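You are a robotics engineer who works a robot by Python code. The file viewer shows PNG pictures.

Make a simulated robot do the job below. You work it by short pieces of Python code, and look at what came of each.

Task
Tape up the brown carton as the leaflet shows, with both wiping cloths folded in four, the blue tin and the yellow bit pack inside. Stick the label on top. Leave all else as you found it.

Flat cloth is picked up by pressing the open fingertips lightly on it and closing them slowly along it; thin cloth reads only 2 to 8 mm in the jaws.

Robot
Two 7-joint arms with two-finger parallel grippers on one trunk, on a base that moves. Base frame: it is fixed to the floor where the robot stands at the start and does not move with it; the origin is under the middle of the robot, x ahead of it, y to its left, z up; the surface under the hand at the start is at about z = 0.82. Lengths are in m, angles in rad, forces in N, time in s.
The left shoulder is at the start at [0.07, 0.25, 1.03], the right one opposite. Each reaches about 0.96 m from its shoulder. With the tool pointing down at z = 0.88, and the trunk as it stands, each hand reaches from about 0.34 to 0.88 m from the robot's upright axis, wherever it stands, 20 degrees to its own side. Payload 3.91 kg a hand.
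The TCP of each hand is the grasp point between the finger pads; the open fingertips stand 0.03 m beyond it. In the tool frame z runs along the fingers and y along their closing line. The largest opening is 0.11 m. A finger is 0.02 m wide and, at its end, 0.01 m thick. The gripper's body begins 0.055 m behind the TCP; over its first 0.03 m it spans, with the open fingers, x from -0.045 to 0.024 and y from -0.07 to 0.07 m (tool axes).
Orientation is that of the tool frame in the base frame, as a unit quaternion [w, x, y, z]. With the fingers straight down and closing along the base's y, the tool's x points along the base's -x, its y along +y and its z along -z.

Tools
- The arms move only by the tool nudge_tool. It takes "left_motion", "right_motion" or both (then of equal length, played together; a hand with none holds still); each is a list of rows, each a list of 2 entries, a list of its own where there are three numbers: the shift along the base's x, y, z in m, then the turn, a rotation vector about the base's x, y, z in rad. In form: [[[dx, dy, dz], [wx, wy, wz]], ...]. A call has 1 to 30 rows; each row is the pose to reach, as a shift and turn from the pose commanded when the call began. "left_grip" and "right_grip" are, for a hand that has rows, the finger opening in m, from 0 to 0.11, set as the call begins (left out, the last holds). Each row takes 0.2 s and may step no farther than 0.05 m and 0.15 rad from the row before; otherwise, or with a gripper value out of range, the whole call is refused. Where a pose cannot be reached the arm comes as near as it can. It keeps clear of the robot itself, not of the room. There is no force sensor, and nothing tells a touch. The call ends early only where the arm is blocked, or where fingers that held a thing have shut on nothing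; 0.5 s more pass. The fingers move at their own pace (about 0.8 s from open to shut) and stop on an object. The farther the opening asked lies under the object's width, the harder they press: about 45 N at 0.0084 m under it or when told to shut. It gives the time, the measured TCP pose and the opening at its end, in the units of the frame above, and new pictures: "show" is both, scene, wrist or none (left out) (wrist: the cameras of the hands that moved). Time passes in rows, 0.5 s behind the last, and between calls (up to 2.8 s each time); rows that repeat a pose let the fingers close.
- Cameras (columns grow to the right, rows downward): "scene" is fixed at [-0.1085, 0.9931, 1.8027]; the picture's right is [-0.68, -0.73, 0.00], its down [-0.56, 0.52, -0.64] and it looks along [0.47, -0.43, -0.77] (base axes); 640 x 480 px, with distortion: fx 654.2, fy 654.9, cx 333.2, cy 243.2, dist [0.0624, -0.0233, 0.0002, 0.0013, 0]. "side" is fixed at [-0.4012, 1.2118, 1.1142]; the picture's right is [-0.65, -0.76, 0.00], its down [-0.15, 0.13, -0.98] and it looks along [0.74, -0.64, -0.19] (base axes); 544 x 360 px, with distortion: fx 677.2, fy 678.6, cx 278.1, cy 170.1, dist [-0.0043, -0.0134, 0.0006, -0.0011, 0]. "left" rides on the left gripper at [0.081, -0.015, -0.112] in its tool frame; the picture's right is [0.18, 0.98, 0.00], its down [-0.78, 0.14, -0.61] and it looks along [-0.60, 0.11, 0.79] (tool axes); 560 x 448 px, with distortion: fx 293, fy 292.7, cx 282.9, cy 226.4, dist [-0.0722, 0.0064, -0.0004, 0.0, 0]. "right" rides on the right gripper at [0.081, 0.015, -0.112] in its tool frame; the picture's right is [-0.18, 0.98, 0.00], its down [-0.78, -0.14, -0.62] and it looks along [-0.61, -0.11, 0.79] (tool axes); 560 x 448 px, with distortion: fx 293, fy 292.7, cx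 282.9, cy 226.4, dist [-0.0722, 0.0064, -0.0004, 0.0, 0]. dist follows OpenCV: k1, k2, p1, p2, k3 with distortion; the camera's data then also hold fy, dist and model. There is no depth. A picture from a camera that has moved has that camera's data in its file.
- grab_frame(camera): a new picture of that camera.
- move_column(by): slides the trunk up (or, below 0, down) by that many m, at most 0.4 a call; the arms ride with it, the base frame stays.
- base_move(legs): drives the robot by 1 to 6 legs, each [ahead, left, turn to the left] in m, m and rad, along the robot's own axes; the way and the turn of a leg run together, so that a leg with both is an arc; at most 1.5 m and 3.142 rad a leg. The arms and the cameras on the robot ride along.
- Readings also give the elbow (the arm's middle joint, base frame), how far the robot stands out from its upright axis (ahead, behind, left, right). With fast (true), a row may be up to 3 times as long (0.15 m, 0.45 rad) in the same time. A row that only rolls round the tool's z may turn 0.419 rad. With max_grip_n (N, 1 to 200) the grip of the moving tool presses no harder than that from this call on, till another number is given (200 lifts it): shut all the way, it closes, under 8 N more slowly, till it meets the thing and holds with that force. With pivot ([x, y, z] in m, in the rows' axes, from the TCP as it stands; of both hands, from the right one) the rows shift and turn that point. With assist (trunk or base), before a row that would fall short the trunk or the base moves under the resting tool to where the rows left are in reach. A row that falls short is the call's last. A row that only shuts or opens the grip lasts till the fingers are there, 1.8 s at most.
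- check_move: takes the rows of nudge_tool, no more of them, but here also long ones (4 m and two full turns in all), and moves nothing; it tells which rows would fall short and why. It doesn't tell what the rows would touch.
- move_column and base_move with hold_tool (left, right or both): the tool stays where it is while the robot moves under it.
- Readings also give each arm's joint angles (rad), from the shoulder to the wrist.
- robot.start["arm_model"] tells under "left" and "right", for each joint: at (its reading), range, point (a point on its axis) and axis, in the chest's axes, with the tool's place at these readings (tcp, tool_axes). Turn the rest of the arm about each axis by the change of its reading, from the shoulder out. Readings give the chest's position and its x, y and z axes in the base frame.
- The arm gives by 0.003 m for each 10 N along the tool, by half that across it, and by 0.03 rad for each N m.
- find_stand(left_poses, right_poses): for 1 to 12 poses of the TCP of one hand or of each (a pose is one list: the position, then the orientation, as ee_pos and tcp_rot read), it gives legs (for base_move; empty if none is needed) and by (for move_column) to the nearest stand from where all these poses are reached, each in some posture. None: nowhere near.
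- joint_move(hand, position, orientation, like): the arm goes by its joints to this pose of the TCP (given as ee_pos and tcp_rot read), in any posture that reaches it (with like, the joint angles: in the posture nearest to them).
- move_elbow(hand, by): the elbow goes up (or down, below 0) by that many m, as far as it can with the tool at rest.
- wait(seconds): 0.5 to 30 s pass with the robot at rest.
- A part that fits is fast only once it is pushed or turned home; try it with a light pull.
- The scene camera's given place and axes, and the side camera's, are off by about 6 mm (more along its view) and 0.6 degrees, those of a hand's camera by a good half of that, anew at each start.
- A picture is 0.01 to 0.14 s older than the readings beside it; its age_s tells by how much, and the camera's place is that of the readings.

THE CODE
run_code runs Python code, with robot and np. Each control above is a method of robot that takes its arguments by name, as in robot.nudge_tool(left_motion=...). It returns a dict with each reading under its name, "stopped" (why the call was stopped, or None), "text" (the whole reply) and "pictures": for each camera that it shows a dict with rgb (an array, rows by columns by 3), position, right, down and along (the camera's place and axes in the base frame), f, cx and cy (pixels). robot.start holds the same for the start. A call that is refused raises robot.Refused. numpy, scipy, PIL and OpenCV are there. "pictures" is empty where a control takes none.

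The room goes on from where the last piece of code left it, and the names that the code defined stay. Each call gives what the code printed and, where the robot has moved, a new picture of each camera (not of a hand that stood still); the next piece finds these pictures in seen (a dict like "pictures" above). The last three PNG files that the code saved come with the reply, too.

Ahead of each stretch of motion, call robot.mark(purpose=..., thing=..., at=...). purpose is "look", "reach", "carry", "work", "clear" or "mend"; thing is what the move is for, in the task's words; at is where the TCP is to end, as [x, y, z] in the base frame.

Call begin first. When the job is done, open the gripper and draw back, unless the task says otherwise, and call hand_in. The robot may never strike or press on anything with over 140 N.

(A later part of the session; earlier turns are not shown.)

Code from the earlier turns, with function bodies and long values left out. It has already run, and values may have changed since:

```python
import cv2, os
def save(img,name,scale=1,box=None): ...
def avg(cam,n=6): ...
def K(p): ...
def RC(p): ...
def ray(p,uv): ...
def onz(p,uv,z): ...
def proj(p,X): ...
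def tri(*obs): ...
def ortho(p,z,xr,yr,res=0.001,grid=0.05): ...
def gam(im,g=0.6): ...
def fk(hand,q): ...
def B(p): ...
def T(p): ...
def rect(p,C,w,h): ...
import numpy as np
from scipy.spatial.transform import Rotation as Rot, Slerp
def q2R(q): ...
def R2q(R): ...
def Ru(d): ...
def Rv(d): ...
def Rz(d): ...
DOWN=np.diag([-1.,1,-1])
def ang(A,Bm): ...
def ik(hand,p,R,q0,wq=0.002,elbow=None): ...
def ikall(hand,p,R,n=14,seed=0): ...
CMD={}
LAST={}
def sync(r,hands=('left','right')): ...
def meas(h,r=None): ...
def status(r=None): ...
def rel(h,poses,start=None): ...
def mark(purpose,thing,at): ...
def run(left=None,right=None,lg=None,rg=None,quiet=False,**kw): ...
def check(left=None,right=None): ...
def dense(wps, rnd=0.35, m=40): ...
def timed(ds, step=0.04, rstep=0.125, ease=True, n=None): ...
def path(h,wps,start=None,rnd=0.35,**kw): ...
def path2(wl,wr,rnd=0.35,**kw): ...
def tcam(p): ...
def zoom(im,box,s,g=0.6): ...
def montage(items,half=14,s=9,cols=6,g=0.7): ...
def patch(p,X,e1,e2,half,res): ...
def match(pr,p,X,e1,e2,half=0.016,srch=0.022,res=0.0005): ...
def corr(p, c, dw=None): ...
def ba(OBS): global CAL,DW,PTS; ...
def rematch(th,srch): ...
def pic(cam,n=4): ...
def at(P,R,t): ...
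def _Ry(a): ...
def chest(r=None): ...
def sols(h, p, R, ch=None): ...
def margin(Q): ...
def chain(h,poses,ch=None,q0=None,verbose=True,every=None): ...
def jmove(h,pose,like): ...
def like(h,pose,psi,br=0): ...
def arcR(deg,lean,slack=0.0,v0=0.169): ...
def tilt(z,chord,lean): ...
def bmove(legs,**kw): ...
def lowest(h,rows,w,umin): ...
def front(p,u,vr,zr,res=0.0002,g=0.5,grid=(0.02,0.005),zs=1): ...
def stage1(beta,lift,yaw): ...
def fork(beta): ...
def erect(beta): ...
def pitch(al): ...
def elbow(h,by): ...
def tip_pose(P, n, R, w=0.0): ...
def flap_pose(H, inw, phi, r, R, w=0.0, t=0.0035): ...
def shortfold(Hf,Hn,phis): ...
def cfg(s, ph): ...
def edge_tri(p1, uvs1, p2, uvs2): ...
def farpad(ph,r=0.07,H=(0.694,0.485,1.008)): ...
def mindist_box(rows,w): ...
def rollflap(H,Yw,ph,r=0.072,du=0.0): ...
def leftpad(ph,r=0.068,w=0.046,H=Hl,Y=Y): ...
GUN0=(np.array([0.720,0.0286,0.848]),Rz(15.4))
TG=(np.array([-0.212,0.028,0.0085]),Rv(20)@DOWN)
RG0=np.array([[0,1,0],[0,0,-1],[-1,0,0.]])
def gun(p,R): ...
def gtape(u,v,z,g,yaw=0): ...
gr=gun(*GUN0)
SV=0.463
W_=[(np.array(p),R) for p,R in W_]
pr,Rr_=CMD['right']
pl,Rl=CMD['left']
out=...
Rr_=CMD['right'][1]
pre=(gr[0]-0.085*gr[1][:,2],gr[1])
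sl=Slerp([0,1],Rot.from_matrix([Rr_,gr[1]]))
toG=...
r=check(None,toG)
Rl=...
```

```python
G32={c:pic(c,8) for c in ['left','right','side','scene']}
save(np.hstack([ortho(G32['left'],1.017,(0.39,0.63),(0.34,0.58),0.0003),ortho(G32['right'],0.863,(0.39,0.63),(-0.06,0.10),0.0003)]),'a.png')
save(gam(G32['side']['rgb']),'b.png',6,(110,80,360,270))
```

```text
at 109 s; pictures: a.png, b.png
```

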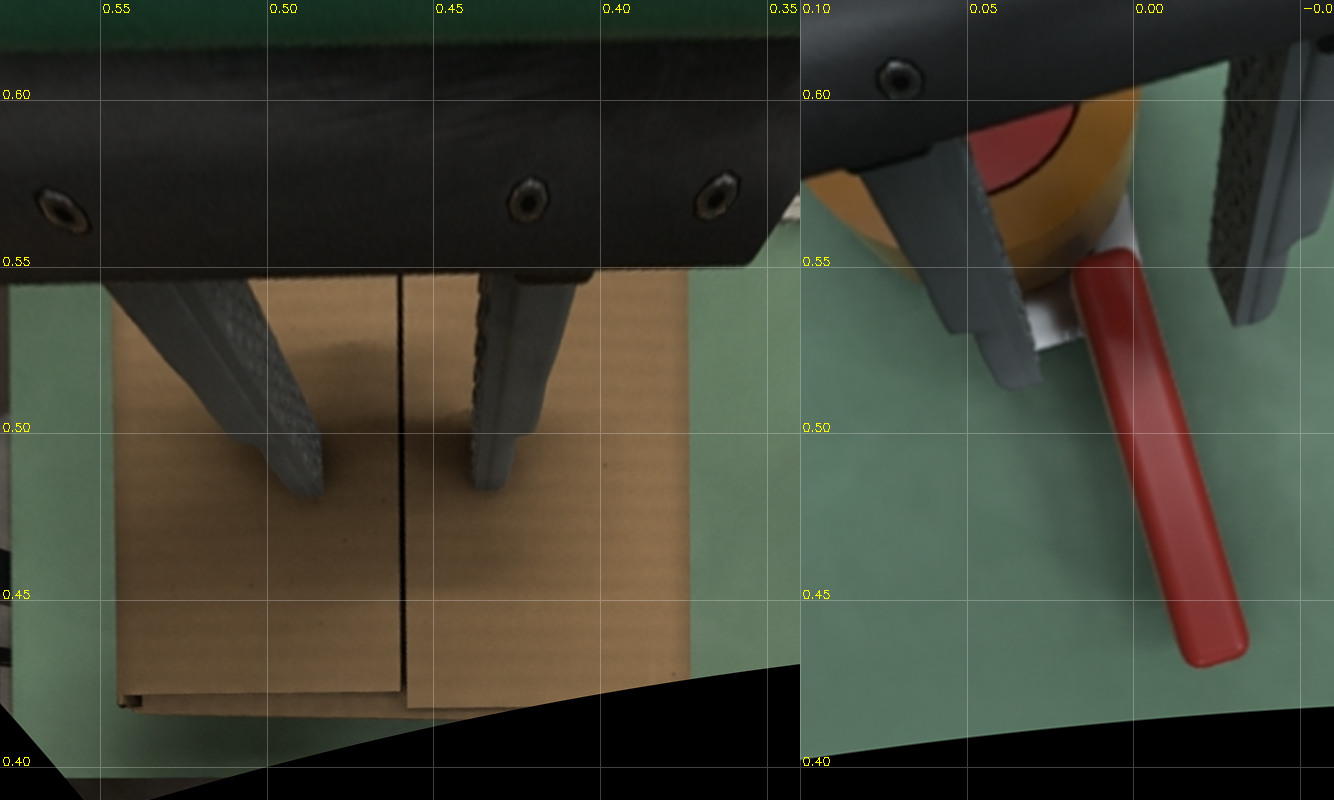

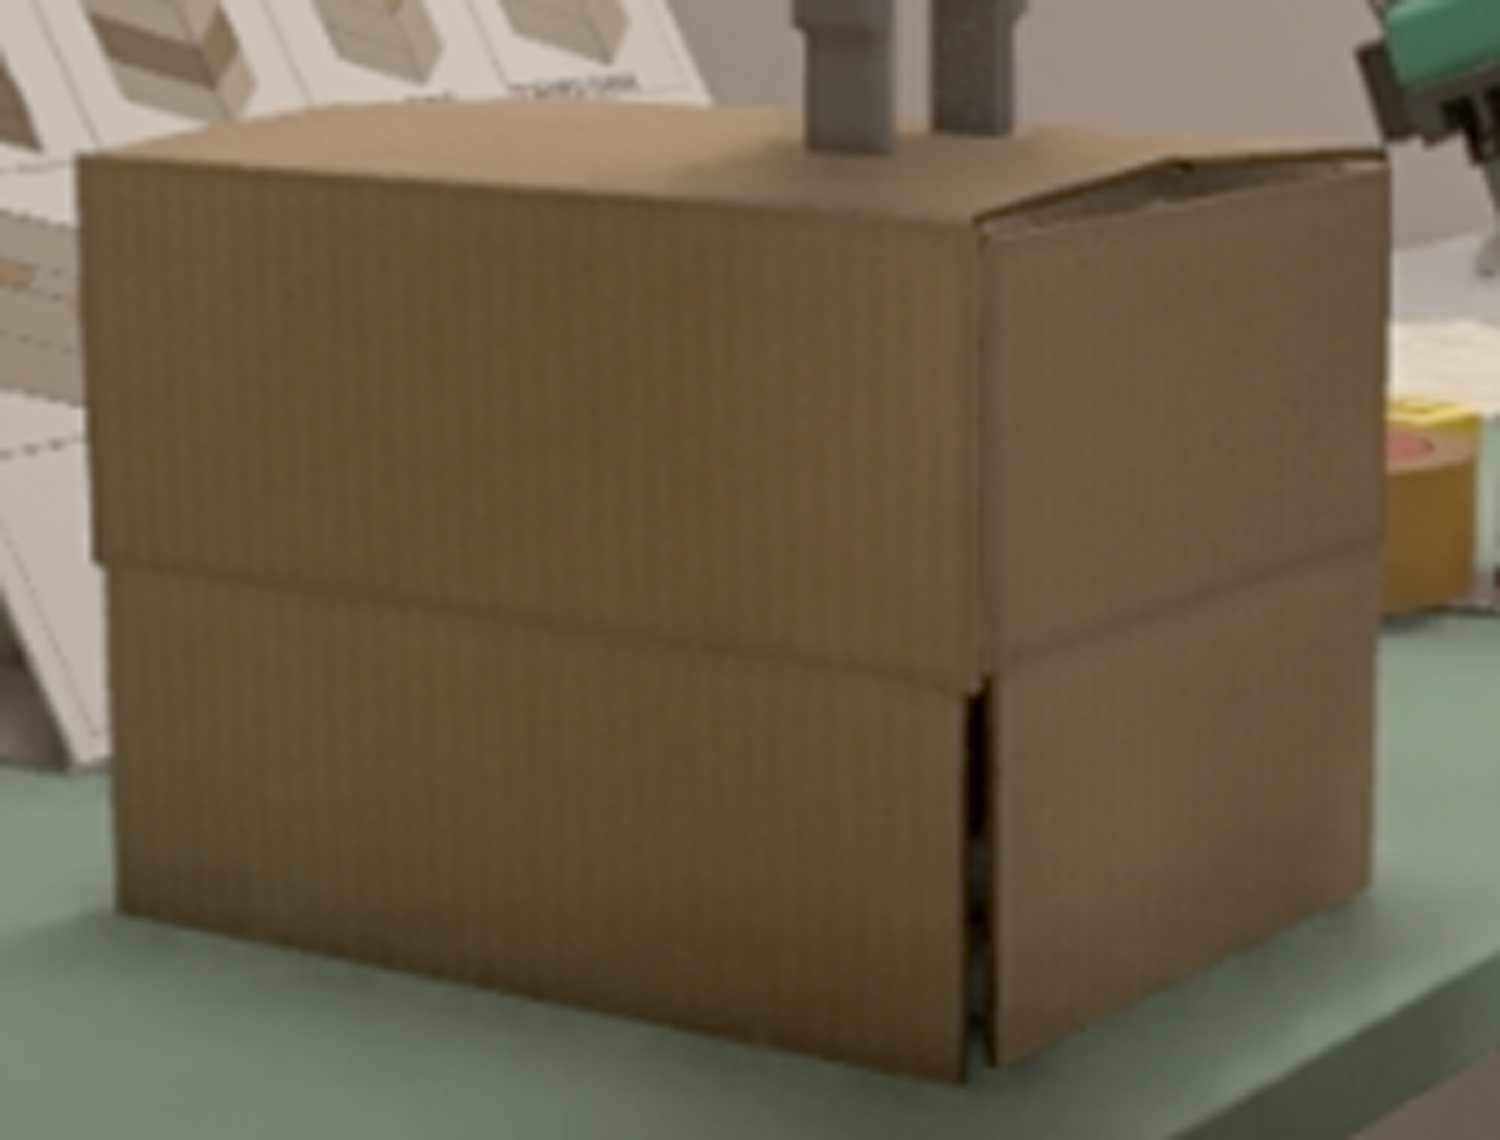

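```python
GUN0=(np.array([0.7185,0.0275,0.848]),Rz(15.7));gr=gun(*GUN0);print(gr[0])
Rl=CMD['left'][1]
a=[(np.array([0.495,0.4618,1.037]),Rl),(np.array([0.495,0.4612,1.034]),Rl),(np.array([0.495,0.461,1.0325]),Rl)]
b=path('right',[gr],step=0.03)
check(a,b)
mark('reach','tape gun',gr[0])
run(a,b,quiet=True)
run(None,[gr],rg=0.0,max_grip_n=200)
G33={c:pic(c,6) for c in ['right','side']}
save(gam(G33['side']['rgb']),'b.png',5,(110,80,440,270))
```

```text
[ 0.5068 -0.0029  0.8565]
every row is in reach
t 112.0 stopped: None base [-0.051   0.4157] 0.09 chest z 1.2304
  left [0.4939 0.4594 1.0394] err [-1.1 -1.6  6.9] rot [ 0.4  0.1 -0.3] w 0.0456 q [ 1.9   0.37 -1.98  1.78  1.82 -1.25  1.34] elb [0.38 0.79 1.35]
  right [ 0.5058 -0.003   0.8563] err [-1.  -0.1 -0.2] rot [0.1 0.1 0.1] w 0.0219 q [ 0.94  0.92 -1.13  1.47  1.29 -1.8   0.22] elb [ 0.23 -0.14  1.09]
at 112 s; pictures: scene, right, left, side, b.png
```

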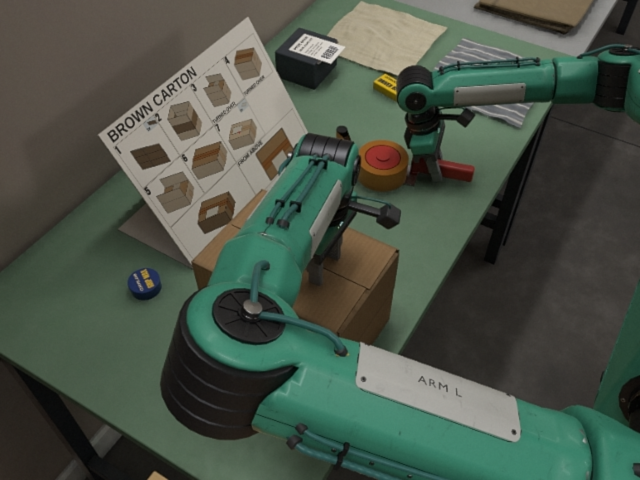

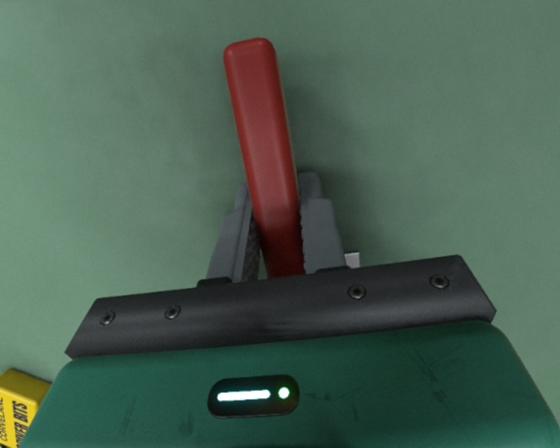

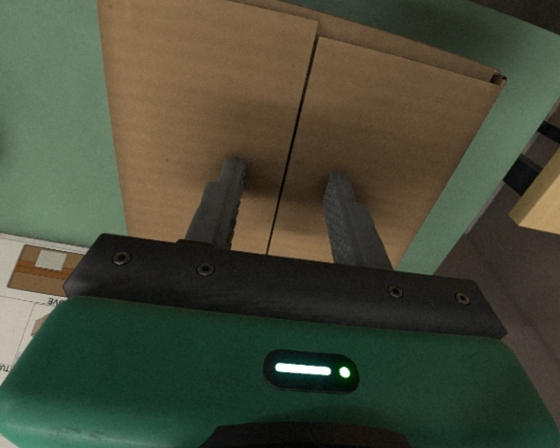

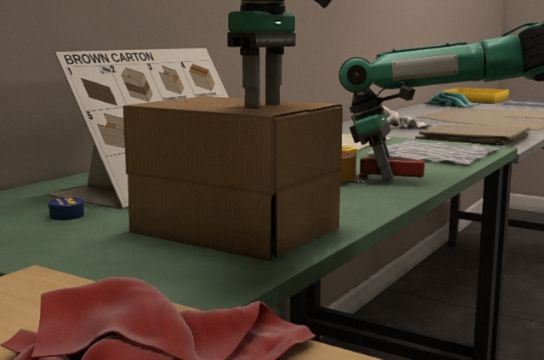

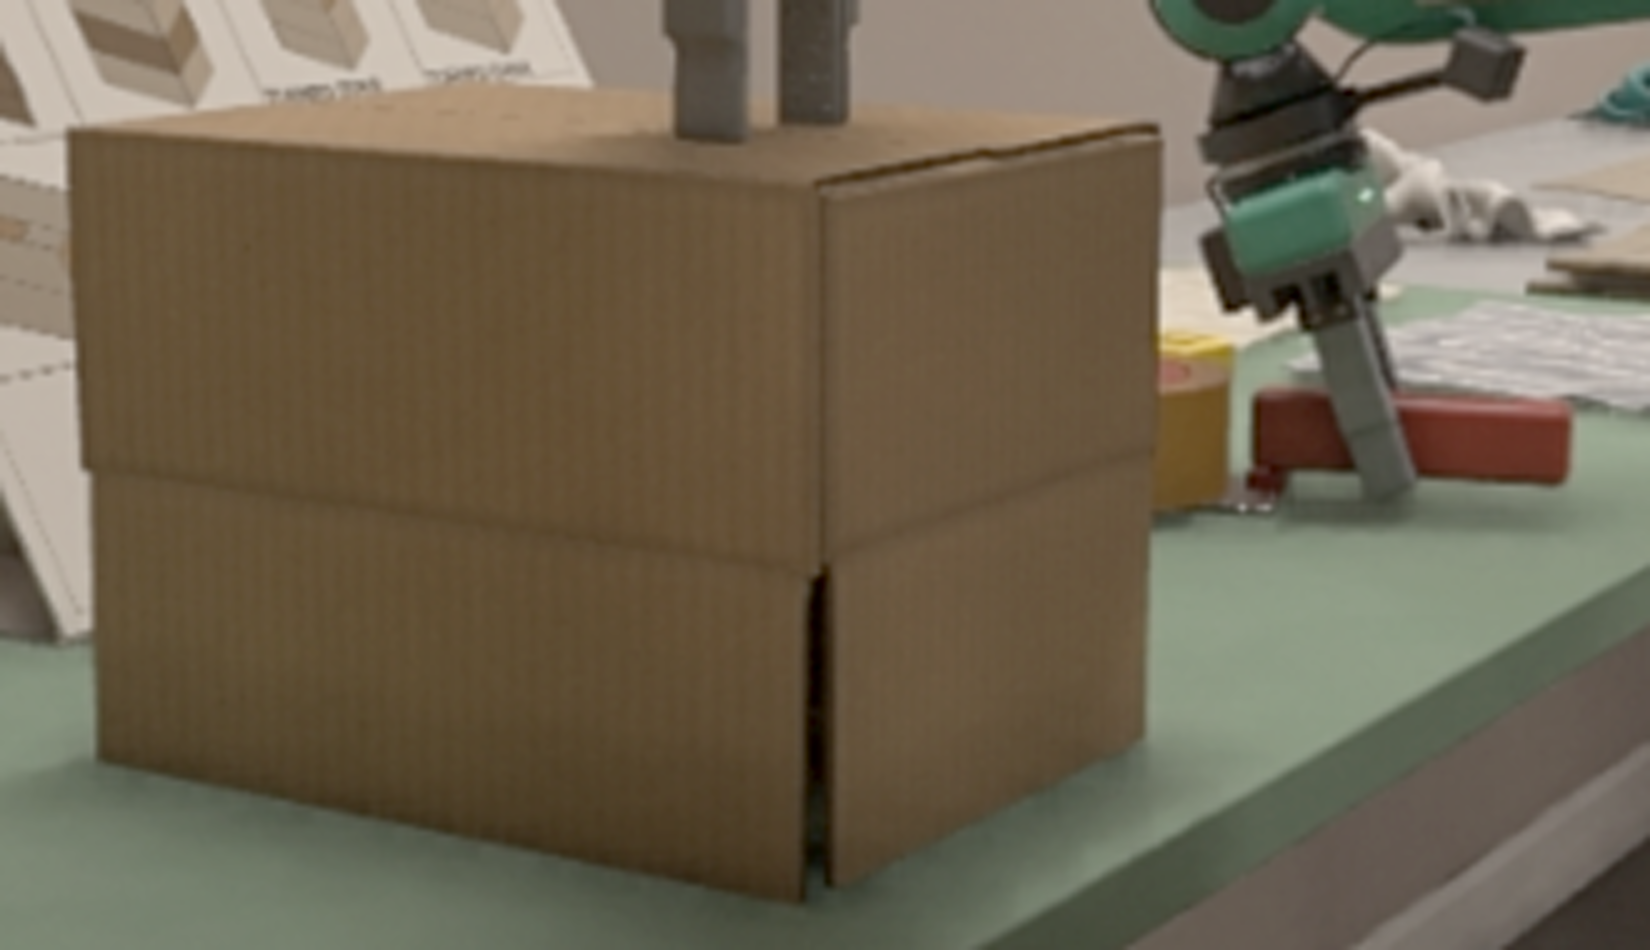

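```python
def gunpts(p,R):
    Rg=R@TG[1].T;o=p-Rg@TG[0];pts=[]
    for cx,cy,r in [(0,0,0.012),(-0.106,0.058,0.054)]:
        for t in np.arange(0,6.28,0.5):
            for c in(-0.029,0.027): pts.append(o+Rg@[cx+r*np.cos(t),cy+r*np.sin(t),c])
    for c in (-0.016,0.016): pts.append(o+Rg@[-0.292,0.028,c])
    return np.array(pts),o,Rg
H_=gtape(0.712,0.463,1.065,0)
sl=Slerp([0,1],Rot.from_matrix([gr[1],H_[1]]))
W_=[(gr[0]+[-0.005,0,0.07],gr[1]),((0.50,0.05,1.08),sl(0.35).as_matrix()),((0.56,0.17,1.22),sl(0.8).as_matrix()),((0.70,0.30,1.275),sl(1).as_matrix()),H_]
b=path('right',W_,rstep=0.13)
print(len(b),[(round(gunpts(*x)[0][:,2].min(),3),round(gunpts(*x)[0][:,0].max(),3),round(gunpts(*x)[0][:,1].max(),3)) for x in b])
rest=[gtape(0.712,0.463,0.963,0),gtape(0.69,0.463,0.963,0),gtape(0.69,0.463,1.025,0),gtape(0.58,0.463,1.025,0)]
check(None,b+rest);chain('right',b,q0=np.array(LAST['r']['right_joint angles']));
```

```text
26 [(np.float64(0.84), np.float64(0.729), np.float64(0.108)), (np.float64(0.88), np.float64(0.726), np.float64(0.108)), (np.float64(0.895), np.float64(0.727), np.float64(0.111)), (np.float64(0.903), np.float64(0.728), np.float64(0.114)), (np.float64(0.91), np.float64(0.725), np.float64(0.118)), (np.float64(0.918), np.float64(0.72), np.float64(0.121)), (np.float64(0.925), np.float64(0.713), np.float64(0.124)), (np.float64(0.931), np.float64(0.705), np.float64(0.129)), (np.float64(0.936), np.float64(0.697), np.float64(0.135)), (np.float64(0.94), np.float64(0.688), np.float64(0.144)), (np.float64(0.944), np.float64(0.679), np.float64(0.154)), (np.float64(0.949), np.float64(0.672), np.float64(0.165)), (np.float64(0.956), np.float64(0.675), np.float64(0.176)), (np.float64(0.964), np.float64(0.677), np.float64(0.187)), (np.float64(0.974), np.float64(0.678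), np.float64(0.198)), (np.float64(0.983), np.float64(0.68), np.float64(0.21)), (np.float64(0.996), np.float64(0.69), np.float64(0.229)), (np.float64(1.009), np.float64(0.711), np.float64(0.253)), (np.float64(1.02), np.float64(0.732), np.float64(0.277)), (np.float64(1.032), np.float64(0.754), np.float64(0.302)), (np.float64(1.043), np.float64(0.772), np.float64(0.329)), (np.float64(1.05), np.float64(0.788), np.float64(0.362)), (np.float64(1.052), np.float64(0.8), np.float64(0.399)), (np.float64(1.052), np.float64(0.81), np.float64(0.437)), (np.float64(1.053), np.float64(0.819), np.float64(0.475)), (np.float64(1.053), np.float64(0.824), np.float64(0.492))]
every row is in reach
right branch None cost 5.5 min margin 0.09 at 10
    0 [ 0.51 -0.    0.88] [ 0.98  0.94 -1.15  1.49  1.32 -1.82  0.24] psi 80 el [ 0.24 -0.15  1.1 ]
    3 [0.5  0.01 0.97] [ 1.74  0.93 -2.08  1.47  1.99 -1.62  0.29] psi 110 el [ 0.27 -0.15  1.26]
    6 [0.5  0.04 1.04] [ 1.88  0.88 -2.21  1.35  2.43 -1.75  0.37] psi 115 el [ 0.28 -0.13  1.3 ]
    9 [0.51 0.07 1.11] [ 1.75  0.9  -1.95  1.26  2.69 -1.89  0.68] psi 105 el [ 0.28 -0.14  1.27]
    12 [0.53 0.12 1.16] [ 1.29  0.87 -1.15  1.24  2.71 -1.88  1.23] psi 75 el [ 0.28 -0.13  1.16]
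    15 [0.56 0.16 1.21] [ 0.95  0.67 -0.5   1.31  2.56 -1.68  1.73] psi 45 el [ 0.29 -0.08  1.06]
    18 [0.63 0.24 1.25] [ 0.96  0.38 -0.27  1.23  2.31 -1.49  1.97] psi 25 el [0.34 0.02 1.03]
    21 [0.7  0.32 1.27] [ 1.05  0.2  -0.29  1.07  2.2  -1.26  1.99] psi 20 el [0.37 0.09 1.05]
    24 [0.74 0.44 1.28] [ 1.21  0.08 -0.54  0.83  2.36 -1.13  1.8 ] psi 29 el [0.4  0.15 1.1 ]
    25 [0.74 0.45 1.28] [ 1.23  0.04 -0.54  0.77  2.37 -1.13  1.77] psi 29 el [0.4  0.16 1.11]
at 112 s; pictures: scene, side
```

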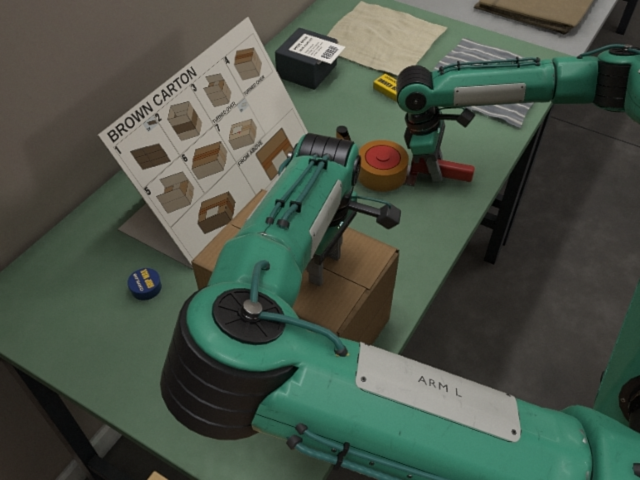

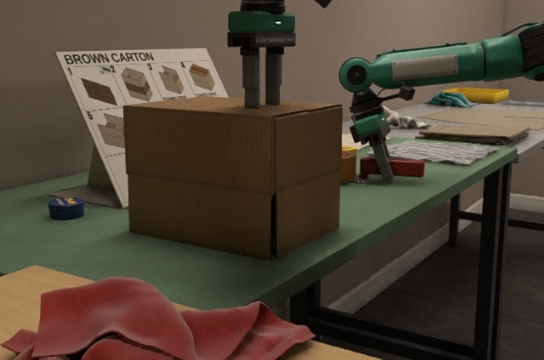

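```python
mark('carry','tape gun',H_[0])
run(None,b[:3])
G34={c:pic(c,4) for c in ['right','side']}
save(np.hstack([gam(G33['right']['rgb'])[20:300,180:400],gam(G34['right']['rgb'])[20:300,180:400]]),'a.png',3)
```

```text
t 113.2 stopped: None base [-0.051   0.4157] 0.09 chest z 1.2302
  left [0.4939 0.459  1.0394] err [-1.1 -2.   6.9] rot [ 0.4  0.1 -0.3] w 0.0456 q [ 1.9   0.37 -1.97  1.78  1.82 -1.25  1.34] elb [0.38 0.79 1.35]
  right [0.5003 0.0037 0.9457] err [-1.4  0.1  0.3] rot [-0.2  0.5  0.4] w 0.0219 q [ 1.15  0.98 -1.24  1.53  1.52 -1.91  0.32] elb [ 0.24 -0.16  1.14]
at 113 s; pictures: scene, right, side, a.png
```

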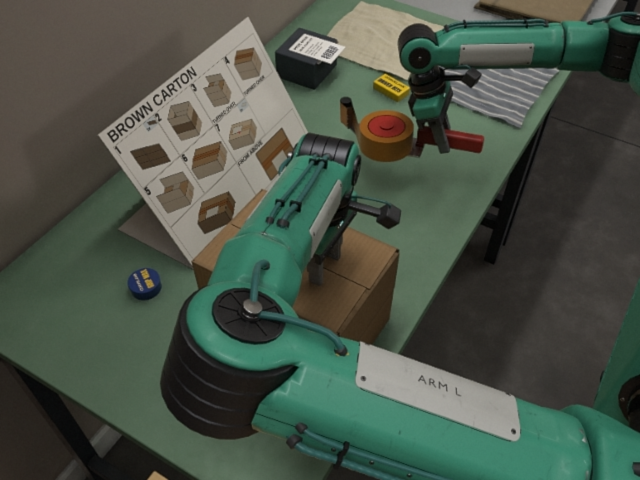

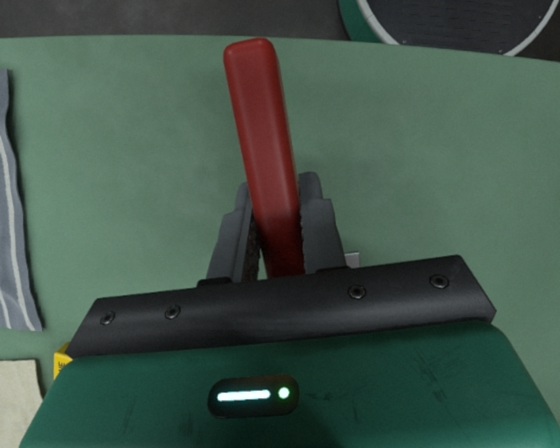

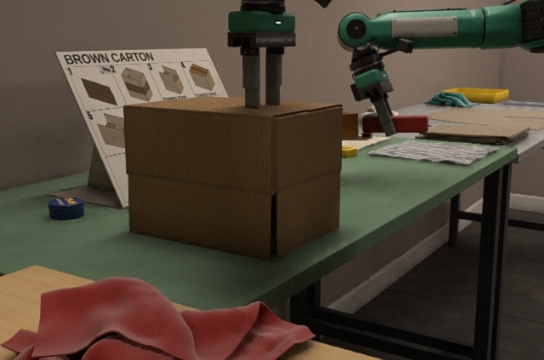

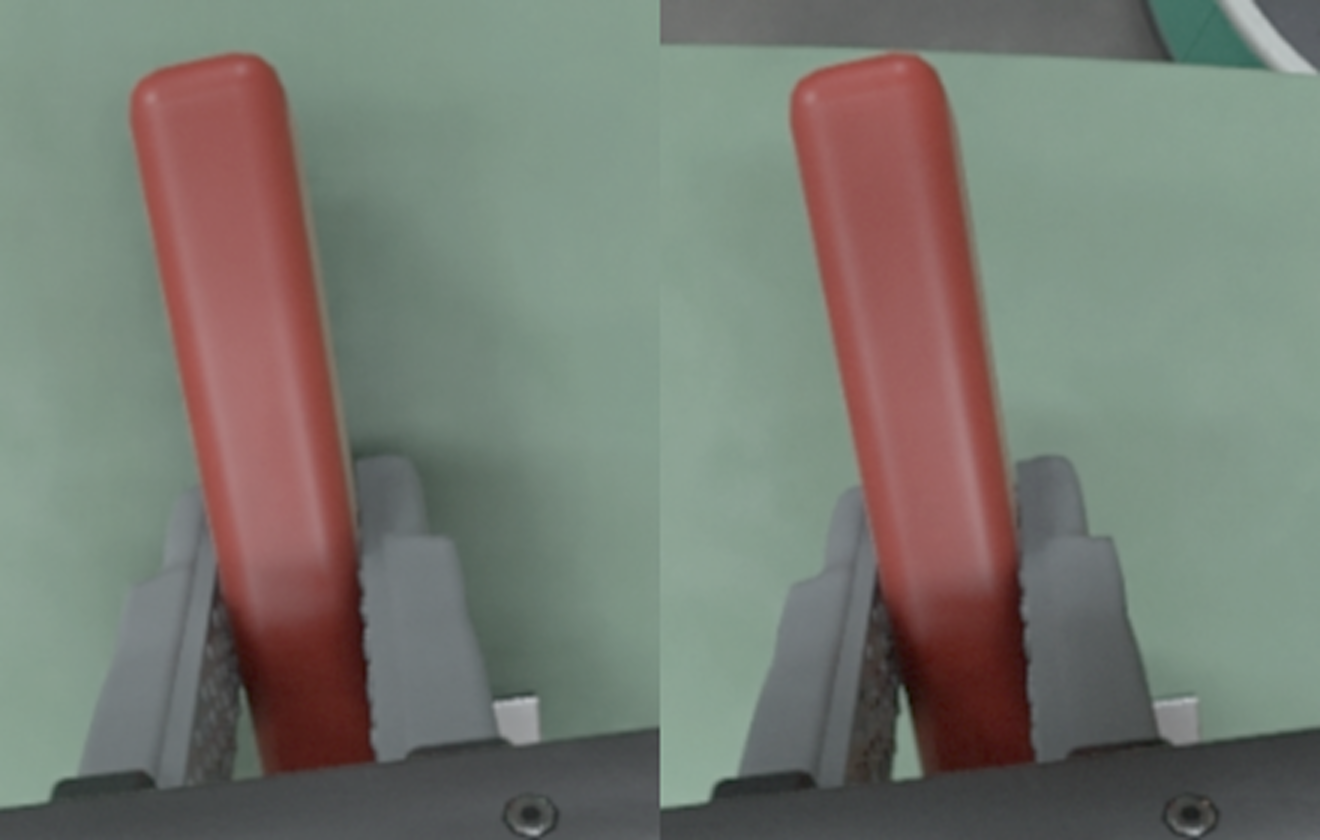

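```python
run(None,b[3:])
G35={c:pic(c,10) for c in ['right','side','scene']}
def overlay(p,pts,box,s,g=0.6,col=(255,0,0)):
    im=cv2.resize(gam(p['rgb'],g)[box[1]:box[3],box[0]:box[2]],None,fx=s,fy=s,interpolation=cv2.INTER_CUBIC)
    for u,v in proj(p,pts): cv2.circle(im,(int((u+0.5-box[0])*s),int((v+0.5-box[1])*s)),2,col,-1)
    return im
pts,o,Rg=gunpts(*meas('right'));print(o)
save(overlay(G35['side'],pts,(90,0,260,130),8),'a.png');save(overlay(G35['scene'],pts,(150,40,330,220),6),'b.png')
```

```text
t 118.3 stopped: None base [-0.0509  0.4158] 0.09 chest z 1.2307
  left [0.494  0.4606 1.0393] err [-1.  -0.4  6.8] rot [ 0.2  0.1 -0.4] w 0.0456 q [ 1.9   0.37 -1.98  1.78  1.82 -1.25  1.34] elb [0.38 0.79 1.35]
  right [0.7395 0.456  1.2773] err [-0.5  1.5  0.3] rot [ 0.2 -0.6 -0.1] w 0.0219 q [ 1.22  0.06 -0.56  0.81  2.39 -1.12  1.77] elb [0.4  0.16 1.11]
[0.7138 0.4653 1.065 ]
at 118 s; pictures: scene, right, side, a.png, b.png
```

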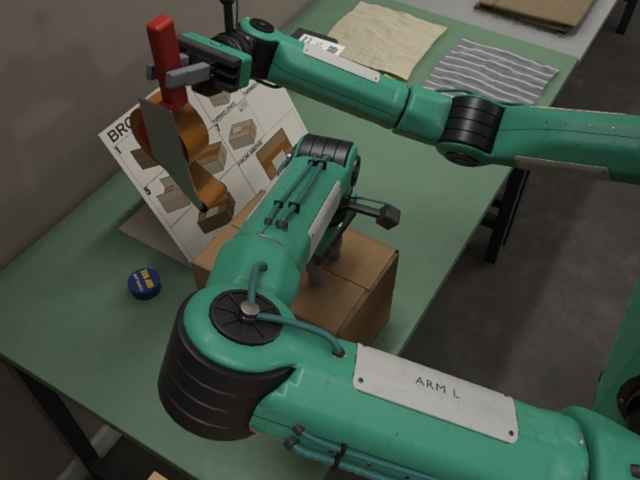

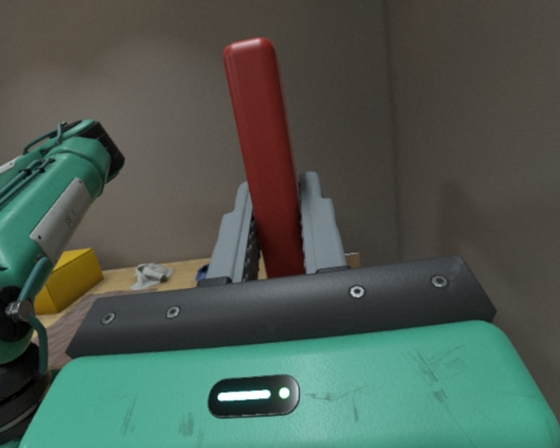

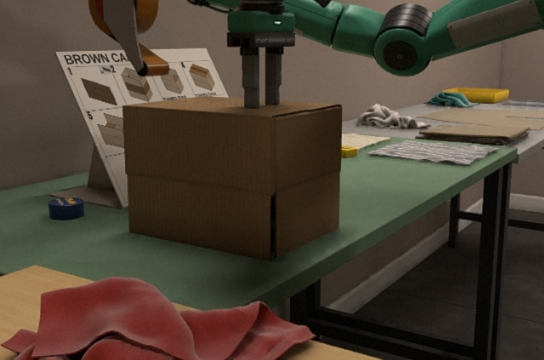

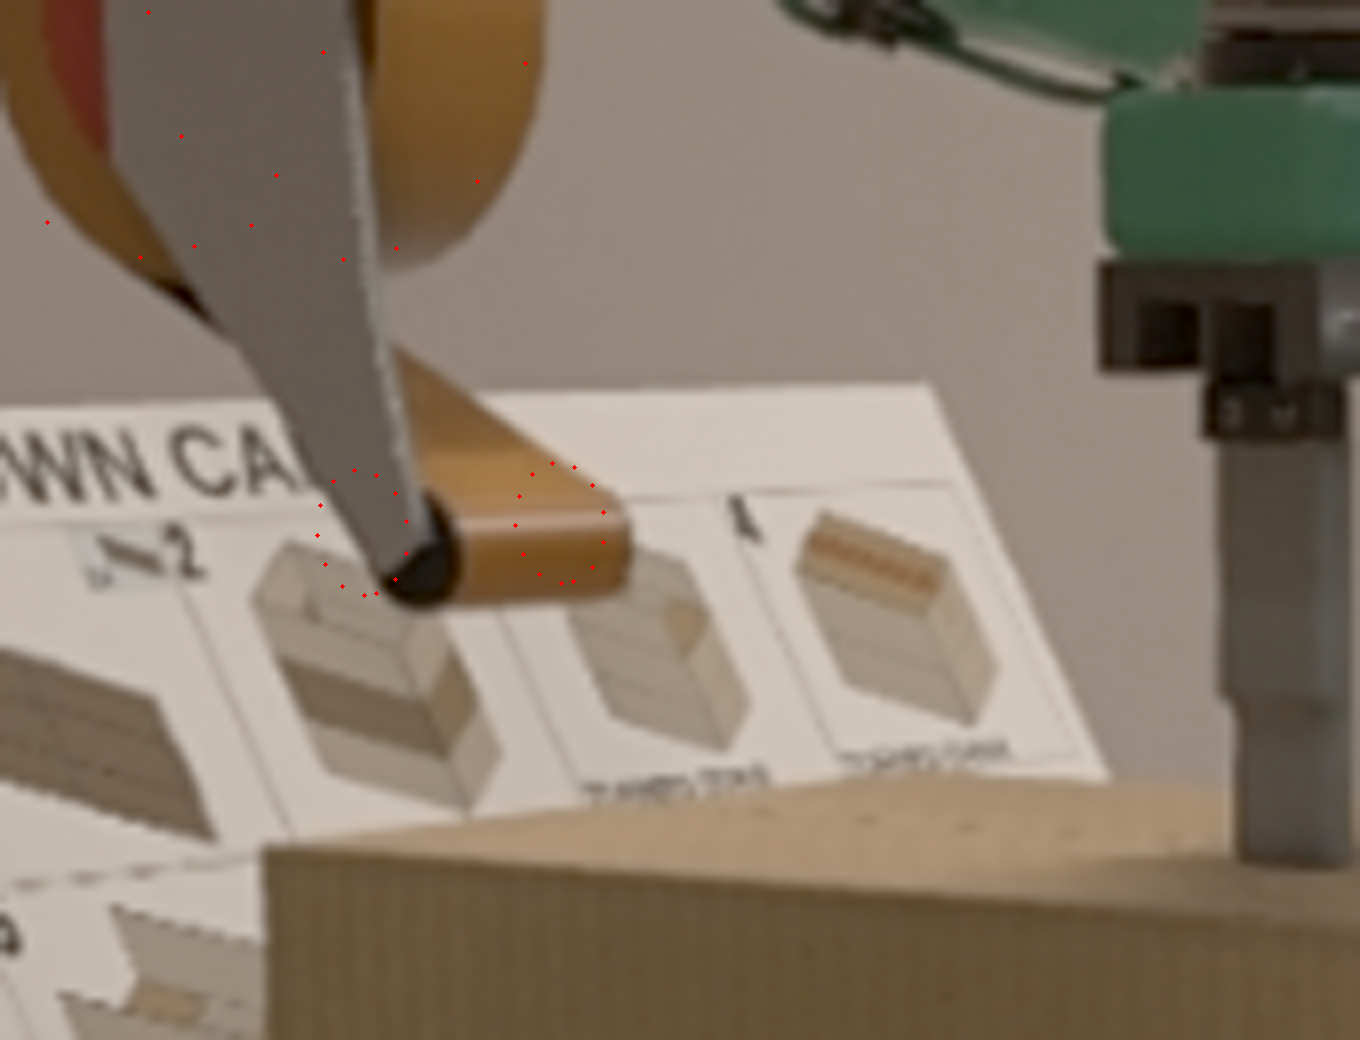

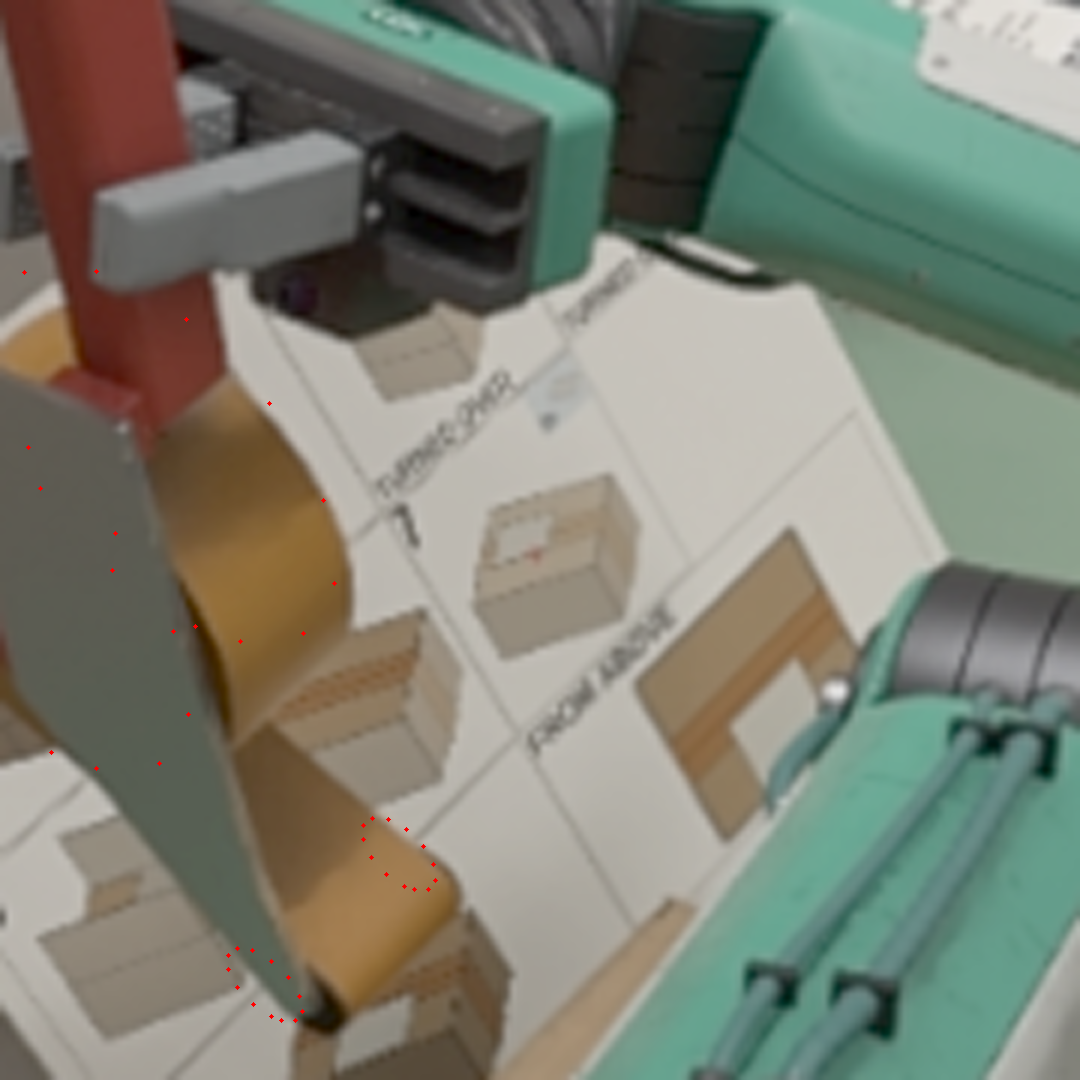

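```python
import inspect
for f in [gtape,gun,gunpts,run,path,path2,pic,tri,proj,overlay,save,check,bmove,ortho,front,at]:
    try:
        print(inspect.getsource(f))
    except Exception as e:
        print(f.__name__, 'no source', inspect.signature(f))
status()
print(G35.keys())
```

```text
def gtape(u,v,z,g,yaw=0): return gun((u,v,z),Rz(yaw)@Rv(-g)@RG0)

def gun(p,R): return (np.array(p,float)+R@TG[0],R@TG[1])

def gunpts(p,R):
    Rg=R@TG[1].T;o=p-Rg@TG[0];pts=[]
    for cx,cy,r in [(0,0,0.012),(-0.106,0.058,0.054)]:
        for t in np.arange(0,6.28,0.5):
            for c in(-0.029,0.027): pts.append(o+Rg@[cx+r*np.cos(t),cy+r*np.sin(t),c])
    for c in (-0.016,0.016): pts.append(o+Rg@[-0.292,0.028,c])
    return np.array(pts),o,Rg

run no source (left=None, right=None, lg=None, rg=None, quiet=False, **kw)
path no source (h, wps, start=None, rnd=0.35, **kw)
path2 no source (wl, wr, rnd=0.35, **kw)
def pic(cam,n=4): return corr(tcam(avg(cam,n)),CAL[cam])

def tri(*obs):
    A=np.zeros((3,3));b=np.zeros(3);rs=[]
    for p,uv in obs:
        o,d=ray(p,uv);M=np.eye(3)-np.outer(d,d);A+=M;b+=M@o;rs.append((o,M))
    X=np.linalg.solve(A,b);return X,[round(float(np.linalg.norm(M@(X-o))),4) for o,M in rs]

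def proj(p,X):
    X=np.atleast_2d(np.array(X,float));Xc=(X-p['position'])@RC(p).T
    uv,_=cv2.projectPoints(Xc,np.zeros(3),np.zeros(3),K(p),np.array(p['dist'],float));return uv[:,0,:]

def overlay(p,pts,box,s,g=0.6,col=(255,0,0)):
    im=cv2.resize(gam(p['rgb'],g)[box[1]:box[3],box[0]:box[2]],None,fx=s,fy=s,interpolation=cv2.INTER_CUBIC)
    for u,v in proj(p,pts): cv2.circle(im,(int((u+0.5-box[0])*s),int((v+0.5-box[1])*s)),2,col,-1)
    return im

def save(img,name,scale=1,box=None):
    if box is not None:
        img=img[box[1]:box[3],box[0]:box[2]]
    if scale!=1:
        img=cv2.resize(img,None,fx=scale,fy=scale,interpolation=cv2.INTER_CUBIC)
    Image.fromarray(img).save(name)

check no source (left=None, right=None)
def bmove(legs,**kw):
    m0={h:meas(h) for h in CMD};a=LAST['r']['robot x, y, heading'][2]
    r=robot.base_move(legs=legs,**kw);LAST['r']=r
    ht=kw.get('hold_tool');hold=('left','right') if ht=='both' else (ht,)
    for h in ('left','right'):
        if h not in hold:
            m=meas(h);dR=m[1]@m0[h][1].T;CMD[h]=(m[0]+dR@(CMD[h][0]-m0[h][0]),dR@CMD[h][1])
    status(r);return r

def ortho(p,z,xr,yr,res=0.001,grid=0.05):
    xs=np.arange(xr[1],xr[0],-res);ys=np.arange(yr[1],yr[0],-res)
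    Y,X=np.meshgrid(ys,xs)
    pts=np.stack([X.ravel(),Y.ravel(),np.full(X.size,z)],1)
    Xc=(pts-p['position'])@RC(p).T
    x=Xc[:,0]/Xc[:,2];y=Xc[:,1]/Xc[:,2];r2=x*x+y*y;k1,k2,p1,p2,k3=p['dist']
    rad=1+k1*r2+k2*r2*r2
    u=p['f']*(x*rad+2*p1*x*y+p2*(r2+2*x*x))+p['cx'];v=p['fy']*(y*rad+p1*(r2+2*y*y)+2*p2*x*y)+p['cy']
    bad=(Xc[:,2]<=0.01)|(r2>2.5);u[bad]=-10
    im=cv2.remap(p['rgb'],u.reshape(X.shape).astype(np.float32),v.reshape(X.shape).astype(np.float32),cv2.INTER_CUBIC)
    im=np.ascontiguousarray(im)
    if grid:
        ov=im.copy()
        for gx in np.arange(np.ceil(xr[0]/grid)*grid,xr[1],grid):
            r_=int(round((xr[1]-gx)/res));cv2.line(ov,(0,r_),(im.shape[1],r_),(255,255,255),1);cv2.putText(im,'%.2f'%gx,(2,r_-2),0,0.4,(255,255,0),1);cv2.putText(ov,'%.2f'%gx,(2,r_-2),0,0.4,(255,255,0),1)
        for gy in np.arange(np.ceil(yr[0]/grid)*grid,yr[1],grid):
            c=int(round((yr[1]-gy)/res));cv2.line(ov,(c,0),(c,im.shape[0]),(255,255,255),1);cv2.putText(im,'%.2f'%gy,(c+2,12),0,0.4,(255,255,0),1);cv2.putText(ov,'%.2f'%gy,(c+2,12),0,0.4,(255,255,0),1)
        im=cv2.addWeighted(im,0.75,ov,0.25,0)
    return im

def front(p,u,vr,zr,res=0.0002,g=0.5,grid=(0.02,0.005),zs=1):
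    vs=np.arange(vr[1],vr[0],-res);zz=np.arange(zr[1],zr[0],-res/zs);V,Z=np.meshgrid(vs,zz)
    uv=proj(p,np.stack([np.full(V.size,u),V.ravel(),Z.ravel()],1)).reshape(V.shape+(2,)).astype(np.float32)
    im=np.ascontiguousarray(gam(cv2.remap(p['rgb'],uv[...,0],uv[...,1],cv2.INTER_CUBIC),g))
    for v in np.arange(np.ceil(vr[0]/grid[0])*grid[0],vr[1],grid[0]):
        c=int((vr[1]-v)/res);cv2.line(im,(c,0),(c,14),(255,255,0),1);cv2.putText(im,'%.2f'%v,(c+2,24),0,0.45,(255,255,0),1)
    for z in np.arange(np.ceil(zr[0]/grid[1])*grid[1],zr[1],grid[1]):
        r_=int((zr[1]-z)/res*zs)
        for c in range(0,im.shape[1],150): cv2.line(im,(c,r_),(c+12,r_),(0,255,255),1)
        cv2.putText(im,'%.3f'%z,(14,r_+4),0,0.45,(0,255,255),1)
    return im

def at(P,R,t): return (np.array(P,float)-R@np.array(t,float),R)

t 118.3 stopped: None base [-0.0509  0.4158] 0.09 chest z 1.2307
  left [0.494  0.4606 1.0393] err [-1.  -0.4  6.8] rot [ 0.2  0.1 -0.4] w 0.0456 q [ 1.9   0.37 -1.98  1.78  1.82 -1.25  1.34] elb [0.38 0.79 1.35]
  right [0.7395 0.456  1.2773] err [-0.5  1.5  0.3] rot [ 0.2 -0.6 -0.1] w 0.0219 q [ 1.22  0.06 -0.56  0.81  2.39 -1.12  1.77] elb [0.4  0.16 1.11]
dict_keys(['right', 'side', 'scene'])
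at 118 s; pictures: none, as the robot has not moved
```

```python
G36={c:pic(c,6) for c in ('scene','side','left','right')}
pts,o,Rg=gunpts(*meas('right'))
print(o,Rg)
save(gam(G36['scene']['rgb'],0.7),'a.png',2)
save(gam(G36['side']['rgb'],0.7),'b.png',2)
save(np.hstack([gam(G36['left']['rgb'],0.7),gam(G36['right']['rgb'],0.7)]),'c.png',1.5)
```

```text
[0.7138 0.4653 1.065 ] [[ 0.0107  0.9999 -0.002 ]
 [ 0.0038 -0.002  -1.    ]
 [-0.9999  0.0107 -0.0038]]
at 118 s; pictures: a.png, b.png, c.png
```

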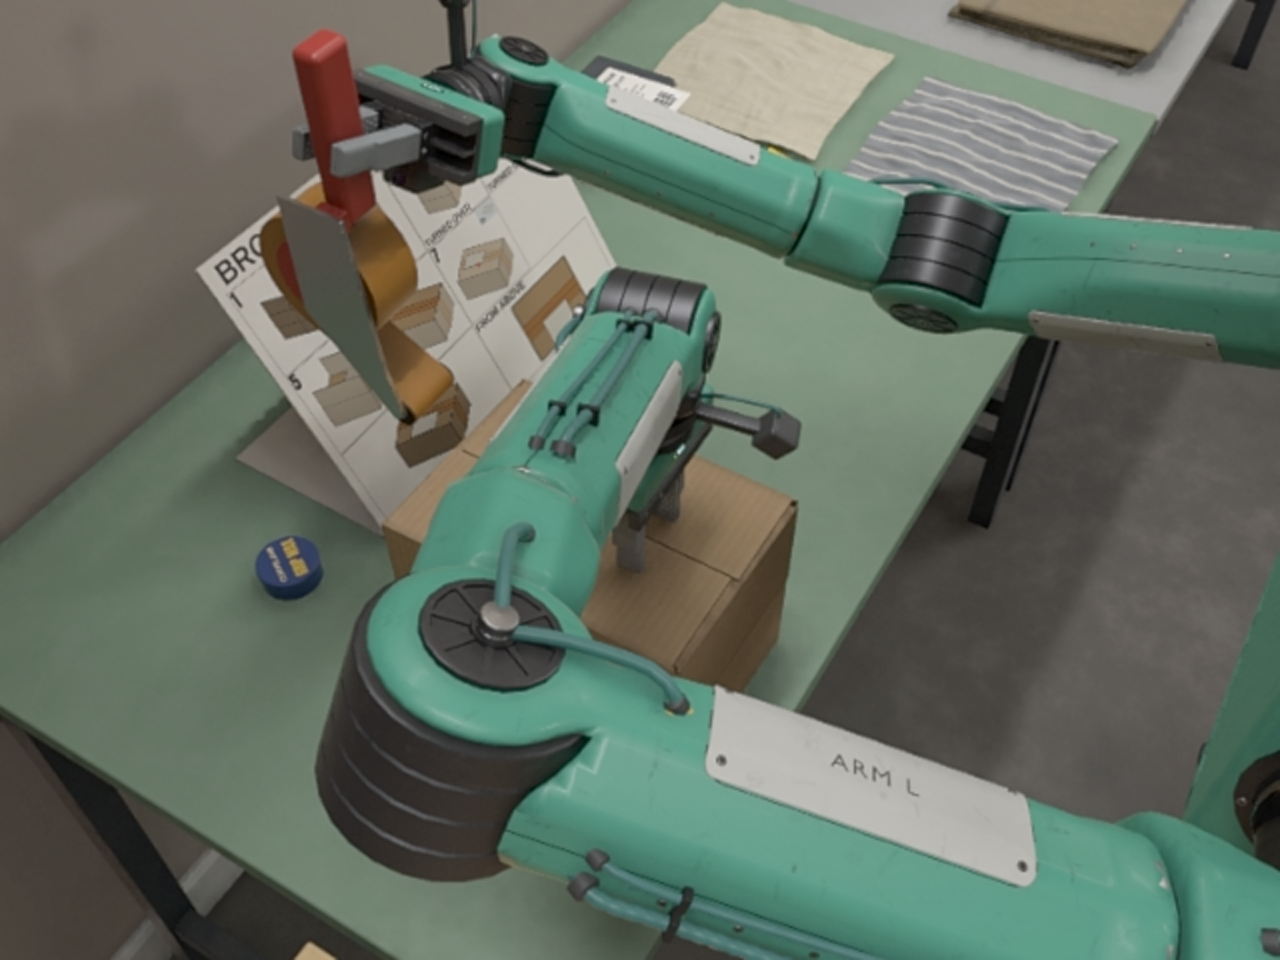

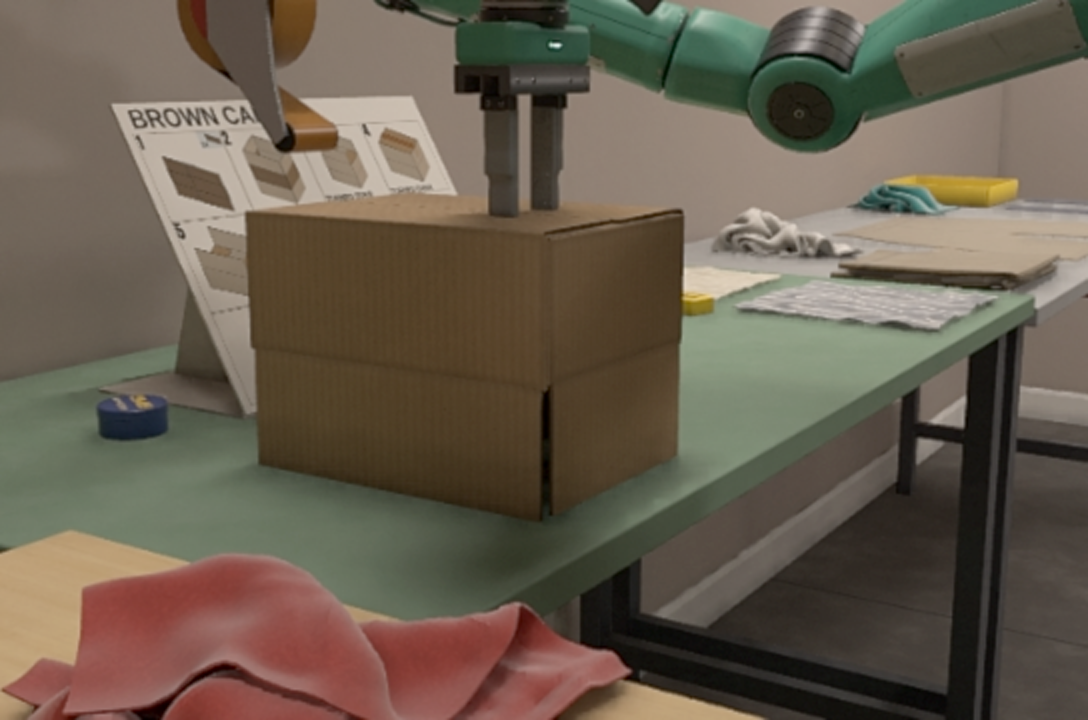

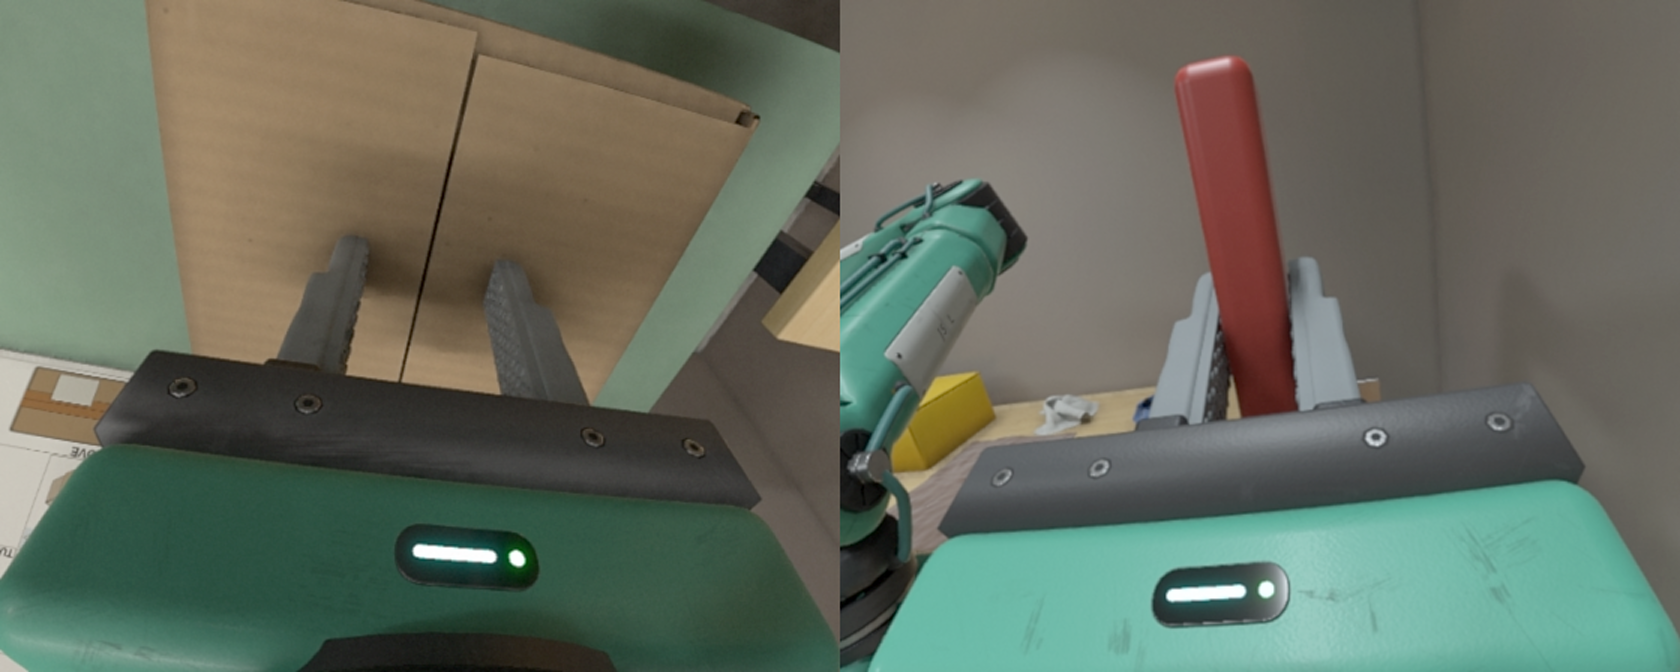

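```python
def gridcrop(p,box,s,g=0.6,step=10):
    im=cv2.resize(gam(p['rgb'],g)[box[1]:box[3],box[0]:box[2]],None,fx=s,fy=s,interpolation=cv2.INTER_CUBIC)
    for x in range(int(np.ceil(box[0]/step)*step),box[2],step):
        c=int((x+0.5-box[0])*s);cv2.line(im,(c,0),(c,10),(255,255,0),1);cv2.putText(im,str(x),(c+2,22),0,0.4,(255,255,0),1)
        for y in range(int(np.ceil(box[1]/step)*step),box[3],step):
            cv2.circle(im,(c,int((y+0.5-box[1])*s)),1,(0,255,255),-1)
    for y in range(int(np.ceil(box[1]/step)*step),box[3],step):
        r=int((y+0.5-box[1])*s);cv2.line(im,(0,r),(10,r),(255,255,0),1);cv2.putText(im,str(y),(12,r+4),0,0.4,(255,255,0),1)
    return im
save(gridcrop(G36['side'],(105,25,215,120),10),'a.png')
save(gridcrop(G36['scene'],(170,160,280,280),9),'b.png')
```

```text
at 118 s; pictures: a.png, b.png
```

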